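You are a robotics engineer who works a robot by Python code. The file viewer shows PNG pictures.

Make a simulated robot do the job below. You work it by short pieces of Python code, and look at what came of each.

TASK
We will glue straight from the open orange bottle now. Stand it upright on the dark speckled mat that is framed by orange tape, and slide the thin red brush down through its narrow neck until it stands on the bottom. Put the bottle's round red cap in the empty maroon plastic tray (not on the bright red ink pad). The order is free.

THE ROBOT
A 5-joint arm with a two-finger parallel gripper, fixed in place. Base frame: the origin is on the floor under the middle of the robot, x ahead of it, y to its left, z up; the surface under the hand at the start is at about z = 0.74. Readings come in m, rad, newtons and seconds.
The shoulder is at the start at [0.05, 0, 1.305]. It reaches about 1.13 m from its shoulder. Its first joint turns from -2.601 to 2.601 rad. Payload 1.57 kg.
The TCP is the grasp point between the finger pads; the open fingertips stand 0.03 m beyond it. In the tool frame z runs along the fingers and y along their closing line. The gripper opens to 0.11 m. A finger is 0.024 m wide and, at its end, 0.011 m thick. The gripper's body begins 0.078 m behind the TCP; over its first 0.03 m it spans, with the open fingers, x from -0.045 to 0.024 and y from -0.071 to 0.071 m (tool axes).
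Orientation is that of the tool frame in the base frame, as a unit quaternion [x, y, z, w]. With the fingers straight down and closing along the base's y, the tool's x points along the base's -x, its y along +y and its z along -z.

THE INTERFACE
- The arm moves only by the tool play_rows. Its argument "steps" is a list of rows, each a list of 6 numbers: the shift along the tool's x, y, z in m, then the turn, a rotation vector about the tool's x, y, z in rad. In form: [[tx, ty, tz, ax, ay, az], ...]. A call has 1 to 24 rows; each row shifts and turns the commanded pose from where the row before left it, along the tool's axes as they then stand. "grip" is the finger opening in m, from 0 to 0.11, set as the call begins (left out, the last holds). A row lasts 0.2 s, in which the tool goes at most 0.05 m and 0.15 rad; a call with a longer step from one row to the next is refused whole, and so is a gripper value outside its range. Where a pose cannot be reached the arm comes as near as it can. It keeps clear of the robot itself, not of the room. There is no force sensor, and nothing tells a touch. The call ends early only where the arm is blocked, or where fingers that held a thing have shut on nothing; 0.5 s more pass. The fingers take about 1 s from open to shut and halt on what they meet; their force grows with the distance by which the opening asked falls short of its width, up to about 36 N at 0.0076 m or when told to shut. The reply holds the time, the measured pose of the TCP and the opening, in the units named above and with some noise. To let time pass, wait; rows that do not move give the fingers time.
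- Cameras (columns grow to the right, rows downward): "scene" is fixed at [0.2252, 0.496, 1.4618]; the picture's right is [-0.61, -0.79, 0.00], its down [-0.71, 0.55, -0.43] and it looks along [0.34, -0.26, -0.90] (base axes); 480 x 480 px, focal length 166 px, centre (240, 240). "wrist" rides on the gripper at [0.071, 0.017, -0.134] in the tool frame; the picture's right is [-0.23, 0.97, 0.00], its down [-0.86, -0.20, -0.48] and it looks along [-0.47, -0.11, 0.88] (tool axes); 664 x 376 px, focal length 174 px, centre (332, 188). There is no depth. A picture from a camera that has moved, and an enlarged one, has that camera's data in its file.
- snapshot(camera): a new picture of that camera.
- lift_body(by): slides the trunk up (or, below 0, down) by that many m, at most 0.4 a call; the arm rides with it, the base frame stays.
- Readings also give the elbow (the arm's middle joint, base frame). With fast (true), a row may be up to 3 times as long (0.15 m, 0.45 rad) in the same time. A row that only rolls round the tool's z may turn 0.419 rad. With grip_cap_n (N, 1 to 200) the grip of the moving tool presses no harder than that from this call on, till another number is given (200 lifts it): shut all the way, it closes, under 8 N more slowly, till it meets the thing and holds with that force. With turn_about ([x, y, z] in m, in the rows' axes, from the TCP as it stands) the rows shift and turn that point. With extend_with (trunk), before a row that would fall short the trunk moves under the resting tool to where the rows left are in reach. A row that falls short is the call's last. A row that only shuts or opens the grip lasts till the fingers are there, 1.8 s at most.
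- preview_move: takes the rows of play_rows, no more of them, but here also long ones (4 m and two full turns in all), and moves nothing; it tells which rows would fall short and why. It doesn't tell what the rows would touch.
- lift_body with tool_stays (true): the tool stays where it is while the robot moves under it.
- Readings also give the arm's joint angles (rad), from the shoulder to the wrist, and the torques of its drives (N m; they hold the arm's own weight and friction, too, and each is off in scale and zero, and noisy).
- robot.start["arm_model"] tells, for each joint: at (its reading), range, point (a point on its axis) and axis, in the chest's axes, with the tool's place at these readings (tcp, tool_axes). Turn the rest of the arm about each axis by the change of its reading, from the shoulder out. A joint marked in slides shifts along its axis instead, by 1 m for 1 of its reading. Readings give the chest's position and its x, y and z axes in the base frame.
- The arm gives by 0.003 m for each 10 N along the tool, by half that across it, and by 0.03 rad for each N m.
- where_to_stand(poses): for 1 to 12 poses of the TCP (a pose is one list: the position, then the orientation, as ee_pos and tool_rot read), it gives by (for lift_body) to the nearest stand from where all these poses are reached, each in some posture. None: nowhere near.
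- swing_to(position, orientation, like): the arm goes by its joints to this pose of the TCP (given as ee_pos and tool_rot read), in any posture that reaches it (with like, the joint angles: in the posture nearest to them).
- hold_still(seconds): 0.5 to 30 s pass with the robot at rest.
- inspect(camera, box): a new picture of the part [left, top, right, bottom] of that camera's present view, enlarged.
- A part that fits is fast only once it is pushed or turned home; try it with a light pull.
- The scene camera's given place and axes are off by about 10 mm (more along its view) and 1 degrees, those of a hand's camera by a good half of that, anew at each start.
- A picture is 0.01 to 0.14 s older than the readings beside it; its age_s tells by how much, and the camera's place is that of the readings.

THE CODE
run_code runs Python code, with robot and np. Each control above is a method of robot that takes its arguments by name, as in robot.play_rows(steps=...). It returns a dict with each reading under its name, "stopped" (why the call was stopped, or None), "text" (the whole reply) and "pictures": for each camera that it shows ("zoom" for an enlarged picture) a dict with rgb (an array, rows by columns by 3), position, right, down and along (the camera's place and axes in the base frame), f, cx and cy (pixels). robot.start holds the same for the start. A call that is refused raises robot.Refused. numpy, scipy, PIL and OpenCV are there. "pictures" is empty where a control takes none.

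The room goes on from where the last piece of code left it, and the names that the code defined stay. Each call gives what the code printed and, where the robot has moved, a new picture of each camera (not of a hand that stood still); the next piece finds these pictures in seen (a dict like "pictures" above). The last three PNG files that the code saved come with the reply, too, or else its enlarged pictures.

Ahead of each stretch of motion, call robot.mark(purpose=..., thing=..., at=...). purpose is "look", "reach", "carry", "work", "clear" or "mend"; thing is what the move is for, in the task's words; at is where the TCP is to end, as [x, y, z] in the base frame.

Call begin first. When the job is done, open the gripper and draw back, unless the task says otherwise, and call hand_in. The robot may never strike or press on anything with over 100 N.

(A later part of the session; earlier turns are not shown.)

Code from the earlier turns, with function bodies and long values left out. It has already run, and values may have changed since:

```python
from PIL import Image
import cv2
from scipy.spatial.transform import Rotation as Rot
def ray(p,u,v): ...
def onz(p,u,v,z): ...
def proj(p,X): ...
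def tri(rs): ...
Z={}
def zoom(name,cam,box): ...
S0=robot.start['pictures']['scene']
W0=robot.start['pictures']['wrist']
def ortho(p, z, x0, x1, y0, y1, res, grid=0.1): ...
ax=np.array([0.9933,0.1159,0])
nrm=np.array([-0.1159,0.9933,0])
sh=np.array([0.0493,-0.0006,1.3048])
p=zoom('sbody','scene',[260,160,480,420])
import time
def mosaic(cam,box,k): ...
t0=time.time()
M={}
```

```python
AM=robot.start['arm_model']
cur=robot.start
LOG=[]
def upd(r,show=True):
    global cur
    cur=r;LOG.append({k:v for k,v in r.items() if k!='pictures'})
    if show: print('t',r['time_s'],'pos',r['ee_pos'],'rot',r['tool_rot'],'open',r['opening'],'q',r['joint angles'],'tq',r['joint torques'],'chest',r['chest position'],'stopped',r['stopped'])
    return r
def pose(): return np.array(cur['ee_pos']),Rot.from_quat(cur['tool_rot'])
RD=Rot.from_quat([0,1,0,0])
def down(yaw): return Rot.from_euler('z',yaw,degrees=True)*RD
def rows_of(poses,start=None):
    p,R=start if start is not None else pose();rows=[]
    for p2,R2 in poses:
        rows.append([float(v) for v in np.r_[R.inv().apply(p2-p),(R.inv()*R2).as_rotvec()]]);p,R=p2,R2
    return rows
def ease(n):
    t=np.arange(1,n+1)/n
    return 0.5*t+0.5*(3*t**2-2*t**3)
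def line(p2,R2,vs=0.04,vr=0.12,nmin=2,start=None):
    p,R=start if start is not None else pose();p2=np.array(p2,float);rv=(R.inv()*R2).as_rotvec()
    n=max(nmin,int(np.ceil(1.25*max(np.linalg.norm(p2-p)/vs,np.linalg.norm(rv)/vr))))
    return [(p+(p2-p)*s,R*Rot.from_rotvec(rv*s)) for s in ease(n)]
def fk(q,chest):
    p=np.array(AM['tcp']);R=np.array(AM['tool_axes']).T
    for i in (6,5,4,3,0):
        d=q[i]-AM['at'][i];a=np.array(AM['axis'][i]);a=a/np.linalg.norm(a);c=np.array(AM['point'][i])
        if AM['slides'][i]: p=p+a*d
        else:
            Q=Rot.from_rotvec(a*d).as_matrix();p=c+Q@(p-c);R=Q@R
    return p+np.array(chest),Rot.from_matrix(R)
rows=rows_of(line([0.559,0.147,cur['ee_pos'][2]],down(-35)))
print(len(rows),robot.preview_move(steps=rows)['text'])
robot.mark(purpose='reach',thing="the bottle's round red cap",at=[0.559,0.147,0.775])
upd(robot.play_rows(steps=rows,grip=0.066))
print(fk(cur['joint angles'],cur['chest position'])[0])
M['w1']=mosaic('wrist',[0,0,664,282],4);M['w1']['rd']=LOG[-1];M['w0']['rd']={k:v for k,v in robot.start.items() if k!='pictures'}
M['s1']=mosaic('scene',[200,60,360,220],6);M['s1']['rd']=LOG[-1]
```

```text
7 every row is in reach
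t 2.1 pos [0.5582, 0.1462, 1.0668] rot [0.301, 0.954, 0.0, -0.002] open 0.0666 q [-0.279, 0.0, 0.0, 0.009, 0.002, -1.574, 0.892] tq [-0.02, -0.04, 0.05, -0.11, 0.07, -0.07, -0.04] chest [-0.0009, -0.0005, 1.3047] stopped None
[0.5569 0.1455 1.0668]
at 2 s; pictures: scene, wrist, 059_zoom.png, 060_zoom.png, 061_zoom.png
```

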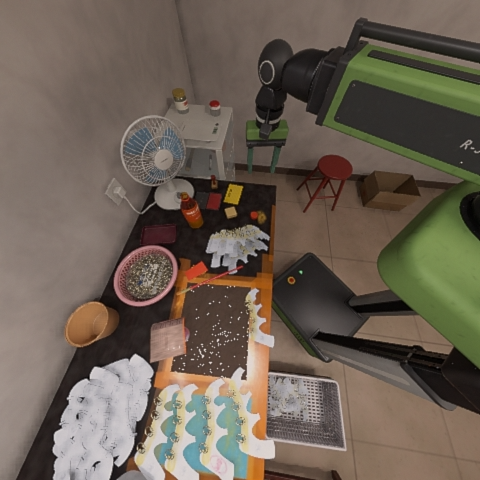

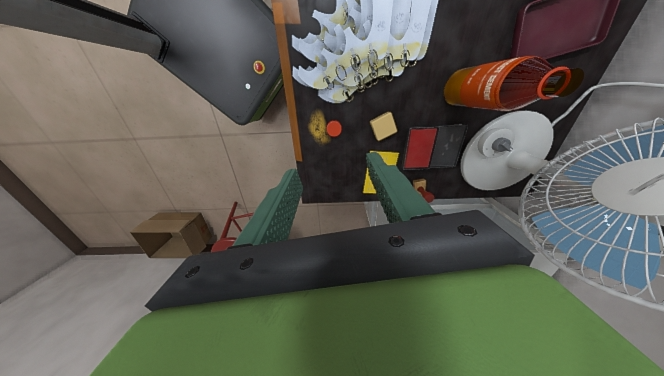

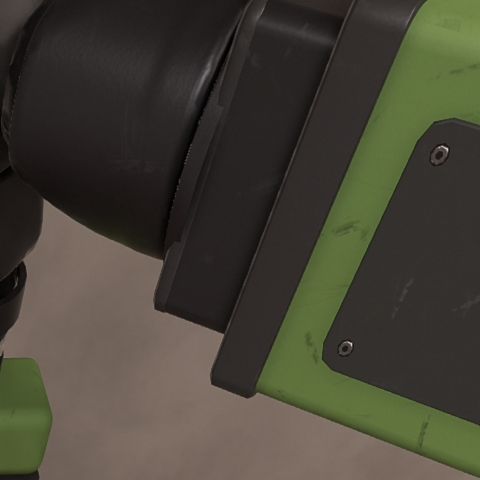

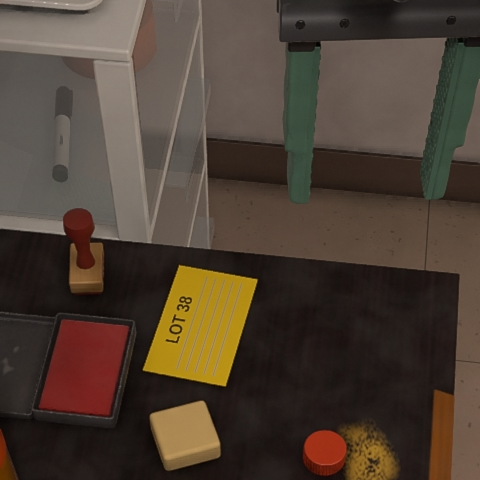

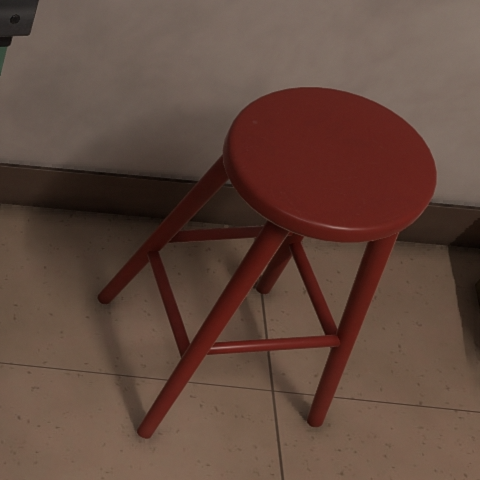

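```python
print(onz(seen['wrist'],334.5,128.5,0.758))
upd(robot.lift_body(by=-0.25))
M['w2']=mosaic('wrist',[0,0,664,282],4);M['w2']['rd']=LOG[-1]
M['s2']=mosaic('scene',[200,100,360,260],6);M['s2']['rd']=LOG[-1]
def show(p,name,box=None,scale=1):
    im=Image.fromarray(p['rgb'] if isinstance(p,dict) else p)
    if box: im=im.crop(box)
    if scale!=1: im=im.resize((int(im.width*scale),int(im.height*scale)),Image.LANCZOS)
    im.save(name)
show(M['w2'],'a.png',scale=0.5);show(M['w1'],'b.png',scale=0.5);show(M['s2'],'c.png')
```

```text
[0.563  0.1499 0.758 ]
t 5.4 pos [0.558, 0.1471, 0.8171] rot [0.301, 0.954, 0.0, -0.002] open 0.0666 q [-0.279, 0.0, 0.0, 0.009, 0.003, -1.574, 0.892] tq [-0.31, 0.0, 0.02, -0.13, 0.03, 0.01, 0.03] chest [0.0006, -0.0004, 1.0551] stopped None
at 5 s; pictures: scene, wrist, a.png, b.png, c.png
```

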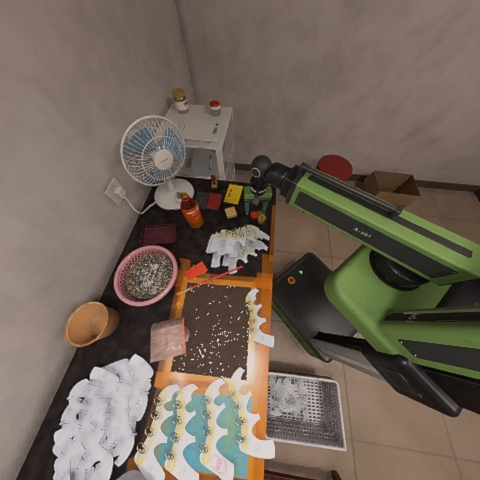

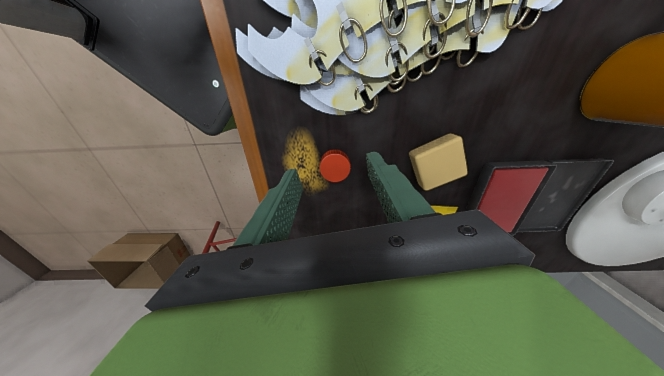

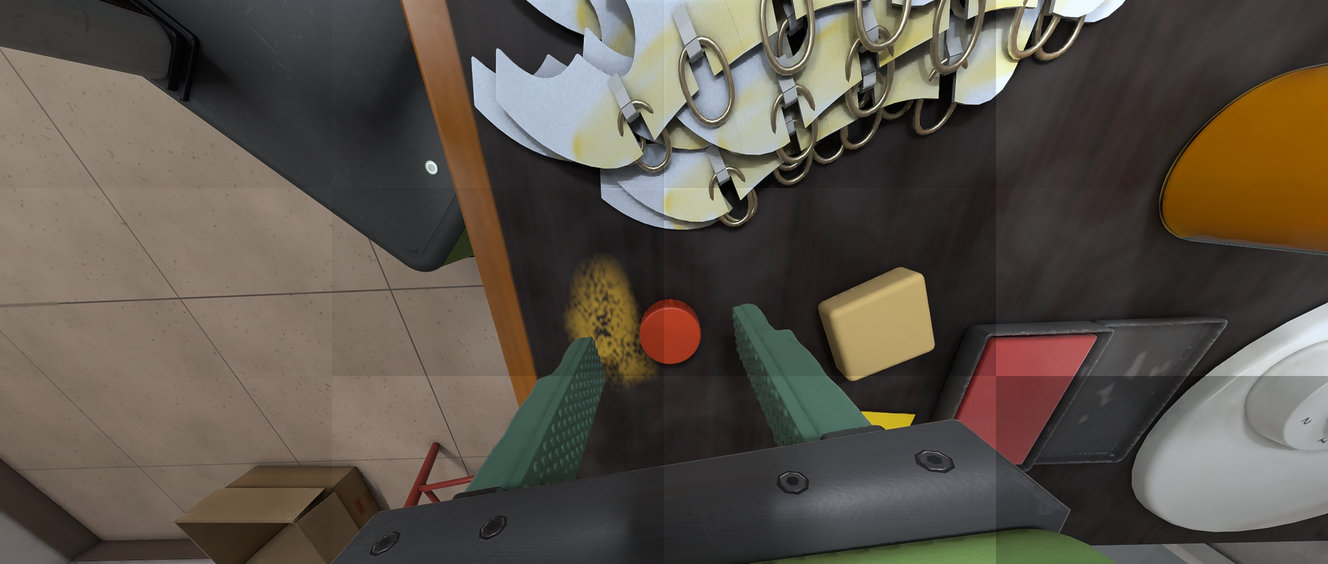

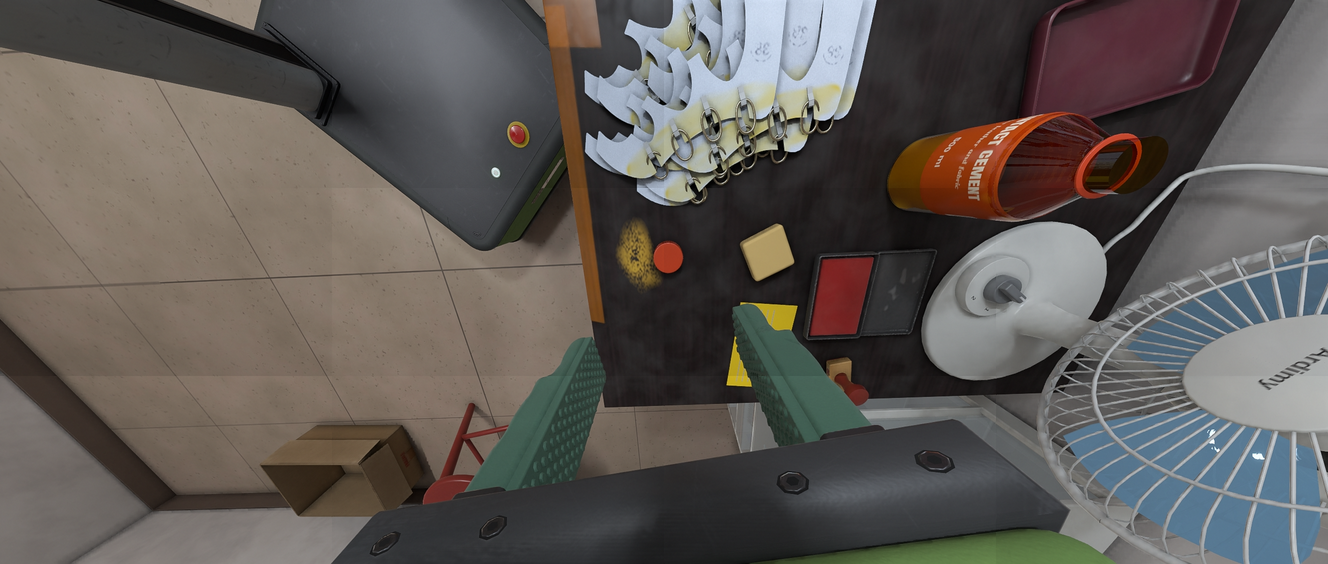

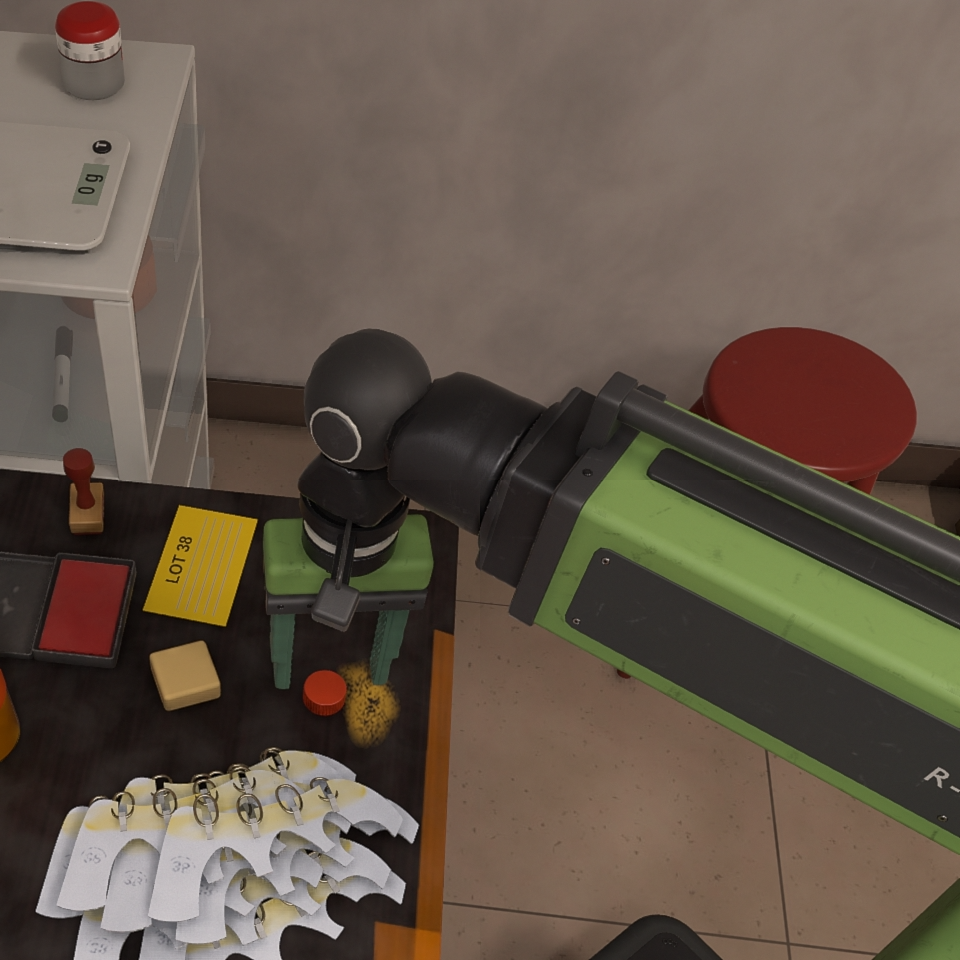

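```python
from scipy.optimize import least_squares
def wmask(p):
    # hand region in a wrist mosaic (4x coordinates)
    h,w=p['rgb'].shape[:2];m=np.full((h,w),255,'u1');k=p['f']/173.85
    def P(pts): return np.array([[(u-332)*k+p['cx'],(v-188)*k+p['cy']] for u,v in pts]).astype('i4')
    cv2.fillPoly(m,[P([(80,380),(140,300),(185,248),(495,198),(548,245),(545,268),(664,376),(664,380)])],0)
    rgb=p['rgb'].astype(int);g=((rgb[...,1]>rgb[...,0]+12)&(rgb[...,1]>rgb[...,2]+2)).astype('u1')
    g=cv2.dilate(cv2.morphologyEx(g,cv2.MORPH_OPEN,np.ones((7,7))),np.ones((15,15)));m[g>0]=0
    return m
def orth2(name,z,box,res):
    p=M[name];sc=1.0
    g=cv2.cvtColor(p['rgb'],cv2.COLOR_RGB2GRAY)
    px=(p['position'][2]-z)/p['f']
    if res/px>1.2: g=cv2.GaussianBlur(g,(0,0),0.45*res/px)
    a=ortho({**p,'rgb':g},z,*box,res,grid=0)
    m=wmask(p) if name[0]=='w' else np.full(g.shape,255,'u1')
    if 'mask' in p: m=m&p['mask']
    m=ortho({**p,'rgb':m},z,*box,res,grid=0)>250
    return cv2.GaussianBlur(a,(0,0),0.9),m
def tracks(ref,others,z,box,res=0.0005,hw=14,sr=36,n=400,th=0.9):
    A,mA=orth2(ref,z,box,res);K=np.ones((2*hw+3,2*hw+3),'u1')
    pts=cv2.goodFeaturesToTrack(A,n,0.02,14,mask=cv2.erode(mA.astype('u1'),K,borderValue=0),blockSize=7)
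    if pts is None: return []
    pts=pts[:,0].astype(int);W=lambda c,r:np.array([box[1]-r*res,box[3]-c*res,z])
    T=[{ref:proj(M[ref],W(c,r))} for c,r in pts]
    for o in others:
        B,mB=orth2(o,z,box,res);mB=cv2.erode(mB.astype('u1'),K,borderValue=0)
        for t,(c,r) in zip(T,pts):
            r0,c0=max(0,r-hw-sr),max(0,c-hw-sr);win=B[r0:r+hw+sr+1,c0:c+hw+sr+1]
            cc=cv2.matchTemplate(win,A[r-hw:r+hw+1,c-hw:c+hw+1],cv2.TM_CCOEFF_NORMED)
            j,i=np.unravel_index(cc.argmax(),cc.shape)
            if cc[j,i]<th or j in(0,cc.shape[0]-1) or i in(0,cc.shape[1]-1) or not mB[r0+j+hw,c0+i+hw]: continue
            c2=cc.copy();c2[max(0,j-5):j+6,max(0,i-5):i+6]=-1
            if c2.max()>cc[j,i]-0.05: continue
            di=0.5*(cc[j,i-1]-cc[j,i+1])/(cc[j,i-1]-2*cc[j,i]+cc[j,i+1]);dj=0.5*(cc[j-1,i]-cc[j+1,i])/(cc[j-1,i]-2*cc[j,i]+cc[j+1,i])
            t[o]=proj(M[o],W(c0+i+hw+di,r0+j+hw+dj))
    return [t for t in T if len(t)>1]
box=(0.3,1.0,-0.12,0.75)
TR=tracks('w1',['w0','w2','s0'],0.745,box)+tracks('w2',['w0','w1','s0'],0.745,box)+tracks('w0',['w1','w2','s0'],0.745,box)
fb=(-0.2,1.4,-1.3,0.3)
TR+=tracks('w1',['w0','w2'],0.0,fb,res=0.002,sr=20,th=0.85,n=800)
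from collections import Counter
print(len(TR),Counter(tuple(sorted(t)) for t in TR))
def crop(name,box,scale,out,marks=()):
    im=Image.fromarray(M[name]['rgb']).crop(box);im=im.resize((int(im.width*scale),int(im.height*scale)),Image.BICUBIC);a=np.array(im)
    for u,v in marks: cv2.drawMarker(a,(int(round((u-box[0])*scale)),int(round((v-box[1])*scale))),(0,255,255),cv2.MARKER_CROSS,9,1)
    Image.fromarray(a).save(out)
def tool_of(p):
    # tool pose from the nominal wrist camera data
    Rc=np.stack([p['right'],p['down'],p['along']],1);Rc=Rot.from_matrix(Rc)
    Rt=Rc*CW_R.inv();return p['position']-Rt.apply(CW_p),Rt
est=[]
for k in('w0','w1','w2'):
    p=M[k];Rt=Rot.from_quat(p['rd']['tool_rot']);Rc=Rot.from_matrix(np.stack([p['right'],p['down'],p['along']],1))
    est.append(np.r_[Rt.inv().apply(p['position']-p['rd']['ee_pos']),(Rt.inv()*Rc).as_rotvec()]);print(est[-1])
CW_p=np.mean(est,0)[:3];CW_R=Rot.from_rotvec(np.mean(est,0)[3:])
for k,out,bx in(('w0','a.png',(980,540,1780,840)),('w2','b.png',(1100,560,1600,860))):
    p=M[k];t,R=tool_of(p);o=p['rd']['opening']/2
    crop(k,bx,2 if k=='w0' else 3,out,[proj(p,t+R.apply([x,y*o,0.03])) for x in(-0.012,0.012) for y in(-1,1)])
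```

```text
310 Counter({('w0', 'w1', 'w2'): 80, ('w1', 'w2'): 53, ('w0', 'w1'): 50, ('s0', 'w0', 'w1'): 34, ('s0', 'w0', 'w1', 'w2'): 32, ('s0', 'w1'): 22, ('s0', 'w0'): 15, ('w0', 'w2'): 13, ('s0', 'w1', 'w2'): 10, ('s0', 'w2'): 1})
[ 0.0709  0.0165 -0.1368 -0.3534 -0.4461  1.7591]
[ 0.0725  0.0174 -0.135  -0.356  -0.4485  1.7587]
[ 0.0715  0.0158 -0.1345 -0.3568 -0.4482  1.7594]
at 5 s; pictures: a.png, b.png
```

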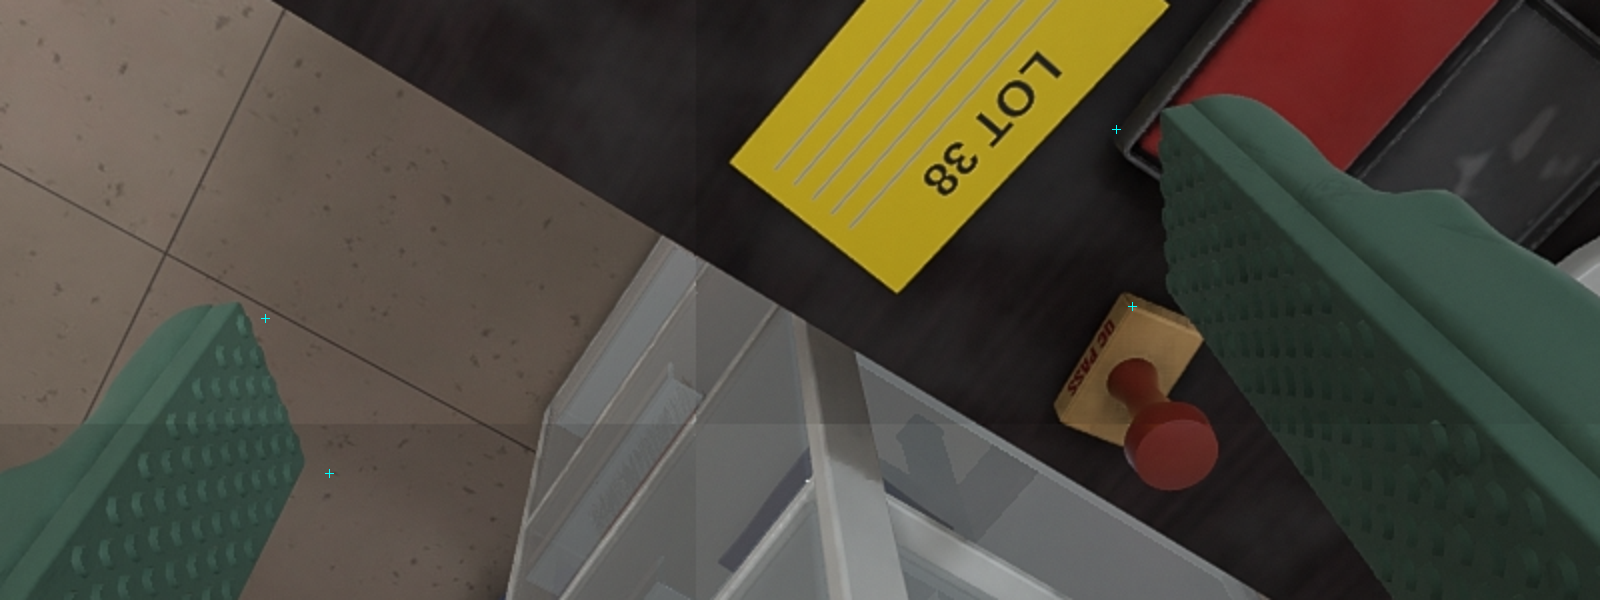

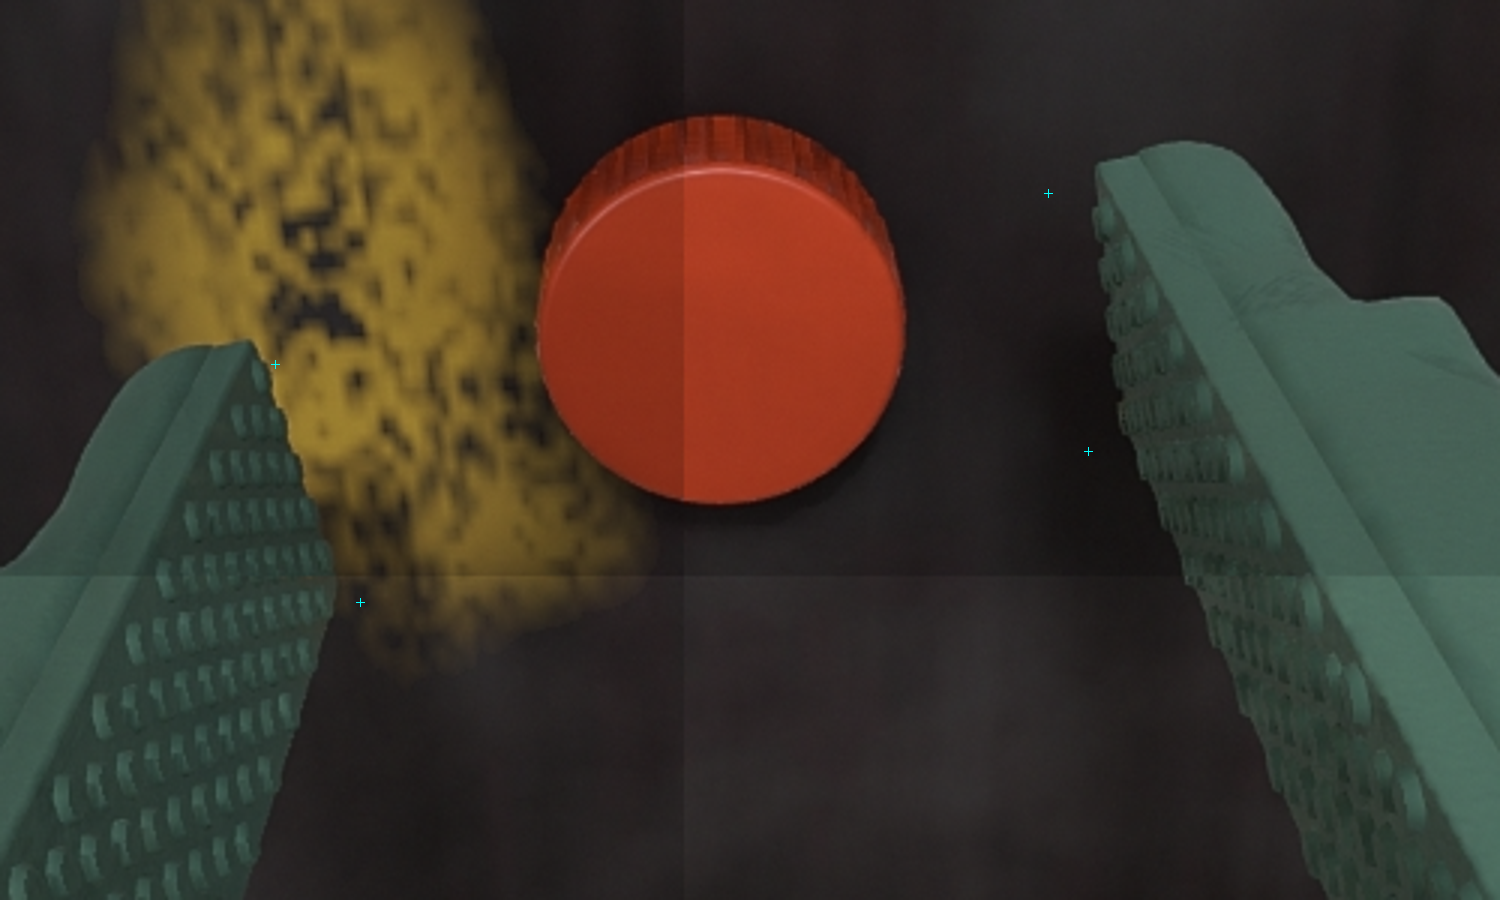

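```python
FING=[]
for (u,v),(x,y) in zip([(241,303),(304,462),(1161,108),(1167,290)],[(1,-1),(-1,-1),(1,1),(-1,1)]): FING.append(('w0',980+u/2,540+v/2,x,y,0.11))
for (u,v),(x,y) in zip([(249,340),(335,590),(1096,164),(1122,432)],[(1,-1),(-1,-1),(1,1),(-1,1)]): FING.append(('w2',1100+u/3,560+v/3,x,y,0.0663))
CW_p=np.array([0.0713,0.0167,-0.1348])
SR=Rot.from_matrix(np.stack([S0['right'],S0['down'],S0['along']],1));Sp=np.array(S0['position'])
def toolpose(p):
    t,R=tool_of(p)
    if 'rd' in p:
        t=(t+np.array(p['rd']['ee_pos']))/2;R=Rot.concatenate([R,Rot.from_quat(p['rd']['tool_rot'])]).mean()
    return t,R
def mk(p,pos,R,fs=1):
    m=R.as_matrix();return {**p,'position':pos,'right':m[:,0],'down':m[:,1],'along':m[:,2],'f':p['f']*fs}
CAL={'x':np.zeros(16),'v':{}}
def camw(p,x=None,d=np.zeros(6)):
    x=CAL['x'] if x is None else x
    t,R=toolpose(p);t=t+d[:3];R=Rot.from_rotvec(d[3:])*R
    q=mk(p,t+R.apply(CW_p+x[:3]),R*CW_R*Rot.from_rotvec(x[3:6]),1+x[14]);q['tool']=(t,R);return q
def cams(p,x=None):
    x=CAL['x'] if x is None else x
    return mk(p,Sp+x[6:9],SR*Rot.from_rotvec(x[9:12]),1+x[15])
def C(k): return camw(M[k],None,CAL['v'].get(k,np.zeros(6))) if k[0]=='w' else cams(M[k])
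SF=[] # scene sightings of tool points: (scene view, wrist view, u, v, tool point)
def BA(TR,fs=1e-5):
    names=sorted({k for t in TR for k in t});wn=[k for k in names if k[0]=='w']
    ob={k:(np.array([i for i,t in enumerate(TR) if k in t]),np.array([t[k] for t in TR if k in t])) for k in names}
    def run(v,full=False):
        x=v[:16];D={k:v[16+6*i:22+6*i] for i,k in enumerate(wn)}
        cs={k:(camw(M[k],x,D[k]) if k[0]=='w' else cams(M[k],x)) for k in names}
        X=None
        for it in range(2):
            A=np.zeros((len(TR),3,3));b=np.zeros((len(TR),3))
            for k,(i,uv) in ob.items():
                c=cs[k];d=c['along']+np.outer((uv[:,0]-c['cx'])/c['f'],c['right'])+np.outer((uv[:,1]-c['cy'])/c['f'],c['down']);d/=np.linalg.norm(d,axis=1)[:,None]
                w=np.ones(len(i)) if X is None else (c['f']/((X[i]-c['position'])@c['along']))**2
                Mx=(np.eye(3)-d[:,:,None]*d[:,None,:])*w[:,None,None];A[i]+=Mx;b[i]+=Mx@c['position']
            X=np.linalg.solve(A,b[...,None])[...,0]
        res=[];E=np.zeros(len(TR))
        for k,(i,uv) in ob.items():
            c=cs[k];d=X[i]-c['position'];w=d@c['along']
            e=np.stack([c['cx']+c['f']*(d@c['right'])/w,c['cy']+c['f']*(d@c['down'])/w],1)-uv
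            n=np.linalg.norm(e,axis=1);E[i]=np.maximum(E[i],n)
            res.append((e*(np.sqrt(np.log1p((n/0.7)**2)+1e-18)/(n+1e-9))[:,None]).ravel())
        fr=[]
        for k,u,vv,sx,sy,o in FING:
            c=cs[k];t,R=c['tool'];fr.append(proj(c,t+R.apply([sx*(0.012+x[13]),sy*(o/2+x[12]),0.03]))-[u,vv])
        sr=[]
        for ks,kw,u,vv,P in SF:
            t,R=cs[kw]['tool'];sr.append(proj(cams(M[ks],x),t+R.apply(P))-[u,vv])
        if full: return X,E,np.array(fr),np.array(sr),D
        sig=np.r_[[0.004]*3,[0.008]*3,[0.01]*3,[0.015]*3,0.001,0.0005,fs,fs,([0.0006]*3+[0.002]*3)*len(wn)]
        return np.concatenate(res+[np.ravel(fr)/1.0,np.ravel(sr)/1.5,v/sig])
    v0=np.r_[CAL['x'],np.concatenate([CAL['v'].get(k,np.zeros(6)) for k in wn])]
    s=least_squares(run,v0,x_scale=0.001)
    X,E,fr,sr,D=run(s.x,True);CAL['x']=s.x[:16];CAL['v']=D
    sd=np.sqrt(np.diag(np.linalg.inv(s.jac.T@s.jac)))
    print('x',s.x[:16]);print('sd',sd[:16]);print({k:v for k,v in D.items()});print('err pct',np.percentile(E,[25,50,75,90]),'fing',fr.round(1).ravel(),'sf',sr.round(1).ravel())
    return X,E
X,E=BA(TR)
TR=[t for t,e in zip(TR,E) if e<2];X,E=BA(TR)
g=E<1
print(np.sort(X[g,2]).round(4))
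capr=[ray(C('w2'),1100+721/3,560+333/3),ray(C('w1'),668.5*2,257.5*2),ray(C('s0'),1045,327.5),ray(camw({**Z['wc'],'rd':M['w0']['rd']},None,CAL['v']['w0']),266,112)]
print(tri(capr),C('w2')['tool'][0])
```

```text
x [-0.0039 -0.0018  0.0067 -0.0037  0.0008 -0.0108  0.0075 -0.001   0.0009
 -0.0011  0.0019 -0.0028  0.0013 -0.0003 -0.      0.    ]
sd [0.0006 0.0005 0.0011 0.0023 0.0027 0.0016 0.0021 0.0023 0.0022 0.0028
 0.0029 0.002  0.0003 0.0001 0.     0.    ]
{'w0': array([-0.0002,  0.0002, -0.0001, -0.0001,  0.    ,  0.0007]), 'w1': array([ 0.0001, -0.0003,  0.0003, -0.    , -0.0003, -0.0011]), 'w2': array([ 0.0001,  0.0001, -0.0002, -0.0002,  0.0004,  0.0002])}
err pct [0.0837 0.1847 0.4314 0.7839] fing [-1.1  0.   0.5  0.2 -1.8  0.3  1.2  0.9  0.4  0.4  0.2 -1.1 -1.2 -0.3
  2.  -0.6] sf []
x [-0.0039 -0.0017  0.0067 -0.0037  0.0008 -0.0108  0.0075 -0.0011  0.001
 -0.0013  0.0019 -0.0028  0.0013 -0.0003 -0.      0.    ]
sd [0.0006 0.0005 0.0011 0.0023 0.0027 0.0016 0.0021 0.0023 0.0022 0.0028
 0.0029 0.002  0.0003 0.0001 0.     0.    ]
{'w0': array([-0.0002,  0.0002, -0.0001, -0.0001,  0.    ,  0.0007]), 'w1': array([ 0.0001, -0.0003,  0.0003, -0.    , -0.0003, -0.0011]), 'w2': array([ 0.0001,  0.0001, -0.0002, -0.0001,  0.0004,  0.0003])}
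err pct [0.0853 0.1699 0.3802 0.6425] fing [-1.1  0.   0.5  0.2 -1.8  0.3  1.2  0.9  0.4  0.4  0.2 -1.1 -1.2 -0.3
  2.  -0.6] sf []
[-0.001  -0.0007  0.0012  0.0016  0.0022  0.1765  0.1862  0.2668  0.7393
  0.7401  0.7405  0.7406  0.7406  0.7407  0.7409  0.7409  0.741   0.741
  0.741   0.741   0.741   0.741   0.741   0.741   0.741   0.741   0.7411
  0.7411  0.7411  0.7411  0.7411  0.7411  0.7411  0.7411  0.7412  0.7412
  0.7412  0.7412  0.7412  0.7412  0.7412  0.7412  0.7412  0.7412  0.7412
  0.7413  0.7413  0.7413  0.7413  0.7413  0.7413  0.7413  0.7413  0.7414
  0.7414  0.7415  0.7415  0.7415  0.7416  0.7417  0.7417  0.7421  0.7422
  0.7422  0.7422  0.7424  0.7424  0.7424  0.7425  0.7426  0.7427  0.7427
  0.7427  0.7427  0.7427  0.7427  0.7427  0.7427  0.7427  0.7428  0.7429
  0.743   0.743   0.743   0.743   0.7431  0.7432  0.7432  0.7433  0.7434
  0.7435  0.7436  0.7436  0.7437  0.7438  0.744   0.744   0.744   0.7442
  0.7447  0.7449  0.7452  0.7452  0.7456  0.7458  0.7462  0.7462  0.7465
  0.7466  0.7472  0.7476  0.7477  0.7481  0.7484  0.7488  0.7489  0.7494
  0.7496  0.7498  0.7498  0.7498  0.75    0.7505  0.7505  0.7506  0.7506
  0.7506  0.7507  0.7508  0.751   0.751   0.751   0.7511  0.7511  0.7512
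  0.7513  0.7513  0.7513  0.7513  0.7514  0.7515  0.7516  0.7516  0.7516
  0.7517  0.7517  0.7519  0.7521  0.7521  0.7521  0.7522  0.7523  0.7524
  0.7524  0.7524  0.7524  0.7524  0.7525  0.7525  0.7525  0.7526  0.7527
  0.7527  0.7528  0.7532  0.7533  0.7539  0.7541  0.7542  0.7542  0.7544
  0.7544  0.7544  0.7545  0.7545  0.7545  0.7546  0.7546  0.7548  0.7549
  0.755   0.7551  0.7553  0.7554  0.7555  0.7556  0.7558  0.7558  0.7559
  0.7559  0.756   0.756   0.756   0.7561  0.7565  0.7568  0.7572  0.7573
  0.7573  0.7573  0.7574  0.7574  0.7574  0.7574  0.7575  0.7577  0.7578
  0.7579  0.758   0.7582  0.7583  0.7584  0.7585  0.7585  0.7586  0.7586
  0.7588  0.7589  0.7589  0.759   0.759   0.759   0.7591  0.7591  0.7591
  0.7592  0.7593  0.7594  0.7594  0.7595  0.7597  0.7597  0.7598  0.7598
  0.7598  0.76    0.76    0.7601  0.7602  0.7604  0.7605  0.7606  0.7606
  0.7606  0.7606  0.7607  0.7608  0.7608  0.7609  0.7609  0.761   0.761
  0.7611  0.7615  0.7616  0.7616  0.7617  0.7617  0.7617  0.7619  0.762
  0.7622  0.7623  0.7623  0.7628  0.763   0.7631  0.7638  0.7638  0.7641
  0.7643  0.7648  0.765   0.7654  0.7655  0.7655  0.7657  0.7658  0.7658
  0.7662  0.7668  0.767   0.7672  0.7676]
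(array([0.565 , 0.1429, 0.7566]), [0.00036491940850930934, 0.0002455291100104062, 0.0004503594290102929, 0.0003870346902034496]) [0.5579 0.1468 0.8168]
at 5 s; pictures: none, as the robot has not moved
```

```python
t,R=C('w2')['tool']
robot.mark(purpose='reach',thing="the bottle's round red cap",at=[0.565,0.143,0.7745])
rows=rows_of(line([0.565,0.143,t[2]],R,start=(t,R)),start=(t,R));print(np.array(rows))
upd(robot.play_rows(steps=rows))
upd(robot.lift_body(by=0.7745-t[2]))
upd(robot.play_rows(steps=[[0]*6],grip=0.0,grip_cap_n=15))
p=zoom('g','wrist',[260,130,410,230])
```

```text
[[-0.004   0.0005 -0.      0.      0.      0.    ]
 [-0.004   0.0005 -0.      0.      0.      0.    ]]
t 6.1 pos [0.5651, 0.144, 0.8176] rot [0.301, 0.954, 0.001, -0.002] open 0.0666 q [-0.269, 0.0, 0.0, 0.016, 0.003, -1.574, 0.881] tq [0.27, -0.03, 0.04, -0.37, -0.03, 0.06, -0.04] chest [0.0006, -0.0005, 1.0553] stopped None
t 7.2 pos [0.564, 0.142, 0.7751] rot [0.301, 0.954, 0.001, -0.002] open 0.0666 q [-0.269, 0.0, 0.0, 0.016, 0.002, -1.574, 0.881] tq [0.29, -0.05, 0.02, -0.17, 0.06, -0.01, -0.01] chest [0.0009, -0.0004, 1.0126] stopped None
t 9.3 pos [0.5652, 0.1422, 0.7747] rot [0.302, 0.953, 0.001, -0.002] open 0.035 q [-0.269, 0.0, 0.0, 0.016, 0.002, -1.574, 0.88] tq [0.31, -0.02, 0.05, 0.37, 0.02, -0.02, -0.03] chest [0.0009, -0.0004, 1.0129] stopped None
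g {'position': array([0.5173, 0.1967, 0.9087]), 'right': array([ 0.7457,  0.6663, -0.0019]), 'down': array([ 0.587 , -0.6555,  0.475 ]), 'along': array([ 0.3153, -0.3553, -0.88  ]), 'f': 653.7, 'cx': 320.7, 'cy': 218.1, 'age_s': 0.028, 'rgb': (376, 664, 3)}
at 9 s; pictures: scene, wrist, 084_zoom.png
```

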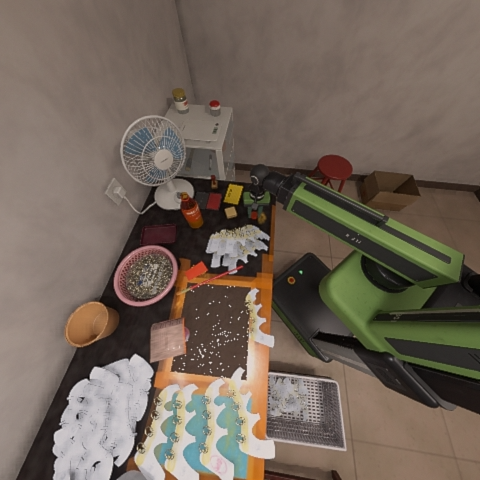

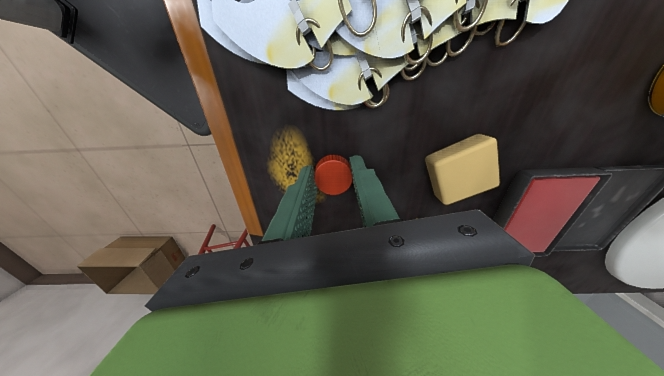

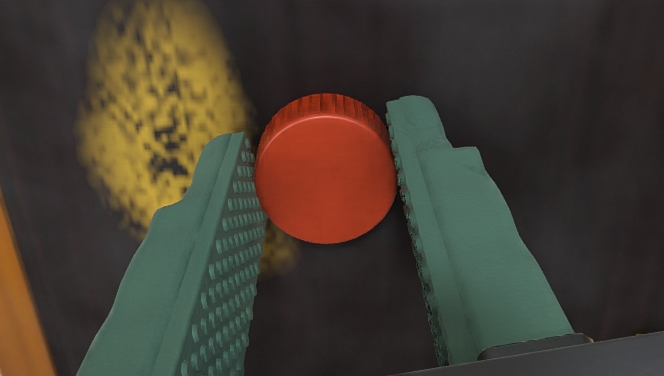

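```python
k0=2656/2576
print('tray c',tri([ray(C('s0'),569,491),ray(C('w0'),2133*k0,294*k0),ray(C('w1'),1047*2,14*2)]))
print('tray c',tri([ray(C('s0'),364,501),ray(C('w0'),2322*k0,394*k0)]))
print('tray c',tri([ray(C('s0'),381,401),ray(C('w0'),2168*k0,551*k0),ray(C('w1'),1207*2,83*2)]))
for uv in [(378,399),(581,383),(573,493),(358,505)]: print(onz(C('s0'),*uv,0.763))
def circ(c,r,n=72):
    a=np.linspace(0,2*np.pi,n,endpoint=False);return np.array(c)+r*np.stack([np.cos(a),np.sin(a),0*a],1)
def fitcirc(obs,x0):
    def f(x): return np.array([np.linalg.norm(onz(c,u,v,x[2])[:2]-x[:2])-x[3] for c,u,v in obs])
    s=least_squares(f,x0,loss='soft_l1',f_scale=0.0005);return s.x,np.abs(s.fun).max()
obs=[(C('s0'),*uv) for uv in[(435,513),(586,665),(355,877),(204,735)]]+[(C('w0'),u*k0,v*k0) for u,v in[(2418,130),(2445,2),(2560,265)]]
print('basket',fitcirc(obs,[0.58,0.68,0.82,0.12]))
obs=[(C('s0'),*uv) for uv in[(603,224),(658,227),(630,203),(632,248)]]+[(C('w0'),u*k0,v*k0) for u,v in[(2121,495),(2241,437),(2215,417),(2148,521)]]+[(C('w1'),u*2,v*2) for u,v in[(1075,181),(1142,151),(1124,133),(1094,200)]]
print('ring',fitcirc(obs,[0.71,0.4,0.937,0.018]))
```

```text
tray c (array([0.6759, 0.5339, 0.7597]), [0.0017807883695208835, 0.00420875331788919, 0.0027651868810956086])
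tray c (array([0.7569, 0.6604, 0.7635]), [0.0025942275940605206, 0.002594227594060487])
tray c (array([0.8391, 0.615 , 0.7589]), [0.00024785521541160474, 0.0019031426831803604, 0.0017943279988492018])
[0.8389 0.6156 0.763 ]
[0.7521 0.4791 0.763 ]
[0.6683 0.5317 0.763 ]
[0.76   0.6666 0.763 ]
basket (array([0.582 , 0.6823, 0.8191, 0.1193]), np.float64(0.0021397358095551766))
ring (array([0.7155, 0.3971, 0.9322, 0.0186]), np.float64(0.0011431941598005271))
at 9 s; pictures: none, as the robot has not moved
```

```python
robot.mark(purpose='carry',thing="the bottle's round red cap",at=[0.745,0.562,0.779])
upd(robot.lift_body(by=0.245))
print(robot.snapshot(camera='wrist')['pictures']['wrist']['rgb'][177,334])
rows=rows_of(line([0.745,0.562,cur['ee_pos'][2]],down(-34)))
pv=robot.preview_move(steps=rows)['text'];print(len(rows),pv)
if pv.startswith('every') and cur['opening']>0.03:
    upd(robot.play_rows(steps=rows))
    M['w3']=mosaic('wrist',[0,0,664,282],4);M['w3']['rd']=LOG[-1]
    M['s3']=mosaic('scene',[40,120,200,280],6);M['s3']['rd']=LOG[-1]
    show(M['w3'],'a.png',scale=0.6);show(M['s3'],'b.png')
```

```text
t 12.8 pos [0.5645, 0.1417, 1.0201] rot [0.302, 0.953, 0.001, -0.002] open 0.035 q [-0.269, 0.0, 0.0, 0.016, 0.002, -1.574, 0.88] tq [-0.06, -0.03, 0.04, -0.5, -0.01, 0.02, 0.03] chest [0.0003, -0.0, 1.2584] stopped None
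[135  47  26]
15 every row is in reach
t 16.5 pos [0.7439, 0.5656, 1.0211] rot [0.29, 0.957, 0.002, 0.001] open 0.035 q [-0.684, 0.0, 0.0, 0.374, 0.0, -1.567, 1.272] tq [-0.1, -0.01, 0.04, -0.16, 0.03, 0.06, -0.01] chest [0.0003, 0.0001, 1.2585] stopped None
at 16 s; pictures: scene, wrist, a.png, b.png
```

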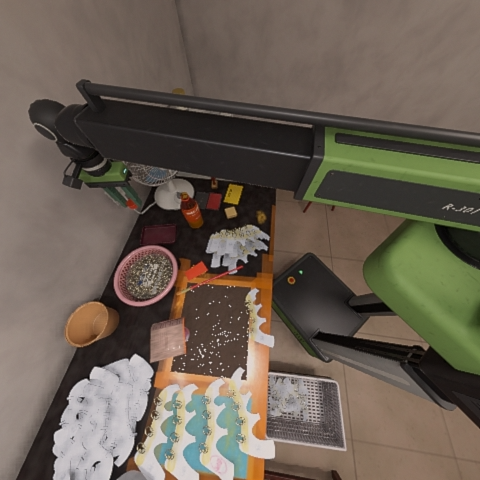

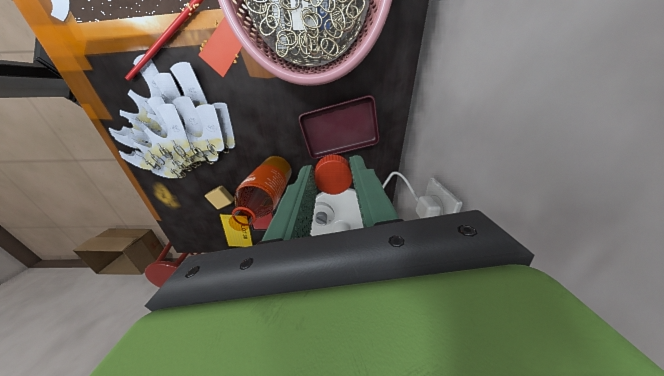

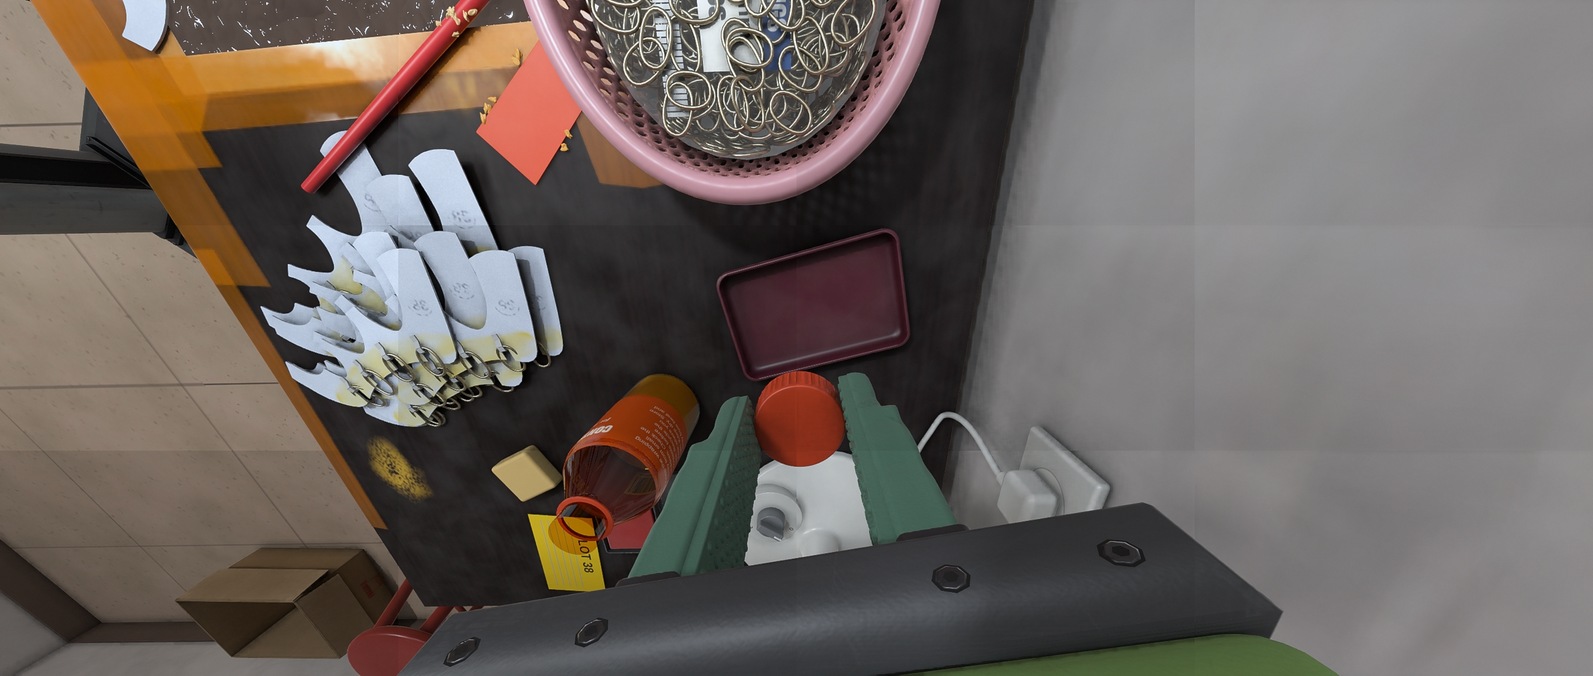

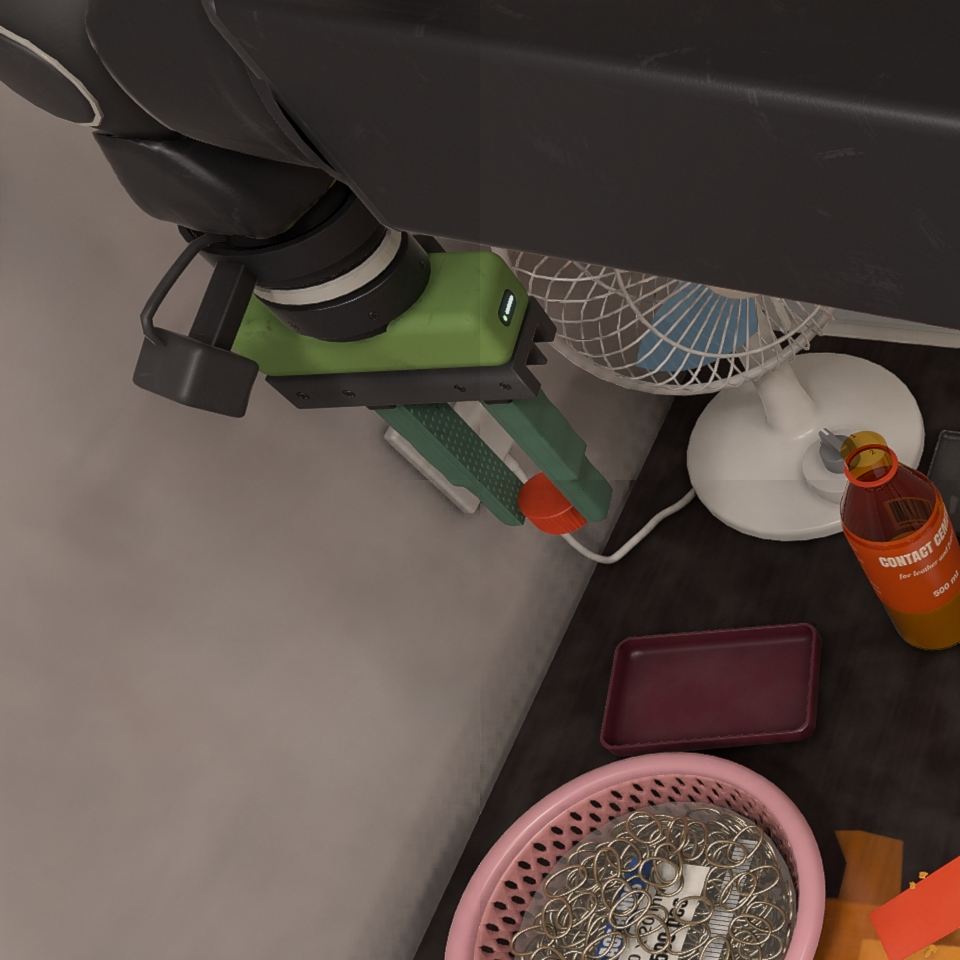

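```python
TR+=tracks('w3',['w0','w1','w2','s0'],0.745,(0.25,0.95,-0.1,0.75))
X,E=BA(TR);TR=[t for t,e in zip(TR,E) if e<2]
c=C('w3');tc=np.array([onz(c,u/0.6,v/0.6,0.762) for u,v in[(715,274),(897,225),(912,345),(745,384)]]);print(tc,tc.mean(0),c['tool'][0])
if np.linalg.norm((tc.mean(0)-c['tool'][0])[:2])<0.022:
    upd(robot.lift_body(by=1.0160-1.2585))
    M['w4']=mosaic('wrist',[0,0,664,282],4);M['w4']['rd']=LOG[-1]
    show(M['w4'],'a.png',scale=0.5);p=zoom('g','scene',[110,175,190,255]);show(p,'b.png',scale=1.5)
```

```text
x [-0.0038 -0.0019  0.0067 -0.004   0.0017 -0.0112  0.0068 -0.0024  0.0008
 -0.0014  0.0001 -0.0031  0.0013 -0.0003  0.     -0.    ]
sd [0.0006 0.0003 0.0011 0.0022 0.0018 0.0013 0.0016 0.0015 0.0018 0.0025
 0.002  0.0014 0.0003 0.0001 0.     0.    ]
{'w0': array([-0.0003,  0.0003, -0.0001, -0.    ,  0.0001,  0.0009]), 'w1': array([-0.0001, -0.0004,  0.0003,  0.0004, -0.0002, -0.001 ]), 'w2': array([ 0.0001,  0.0002, -0.0002,  0.0003,  0.0006,  0.0004]), 'w3': array([ 0.0001, -0.    , -0.    , -0.0012, -0.0004,  0.0003])}
err pct [0.0869 0.1652 0.3832 0.6793] fing [-1.1 -0.1  0.5  0.1 -1.8  0.4  1.1  1.   0.4  0.3  0.2 -1.2 -1.2 -0.3
  2.  -0.5] sf []
[[0.6727 0.5376 0.762 ]
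 [0.7569 0.6693 0.762 ]
 [0.8429 0.616  0.762 ]
 [0.7555 0.4798 0.762 ]] [0.757  0.5757 0.762 ] [0.7443 0.5653 1.0208]
t 19.7 pos [0.7429, 0.5645, 0.7789] rot [0.29, 0.957, 0.002, 0.001] open 0.035 q [-0.684, 0.0, 0.0, 0.374, -0.002, -1.569, 1.272] tq [-0.19, -0.04, 0.03, -2.4, 0.07, -0.51, -0.01] chest [-0.0012, 0.0004, 1.0151] stopped None
g {'position': array([0.2252, 0.496 , 1.4618]), 'right': array([-0.6148, -0.7886,  0.    ]), 'down': array([-0.7117,  0.5549, -0.4308]), 'along': array([ 0.3397, -0.2649, -0.9025]), 'f': 997.8, 'cx': 780.0, 'cy': 390.0, 'age_s': 0.065, 'rgb': (480, 480, 3)}
at 20 s; pictures: scene, wrist, a.png, b.png
```

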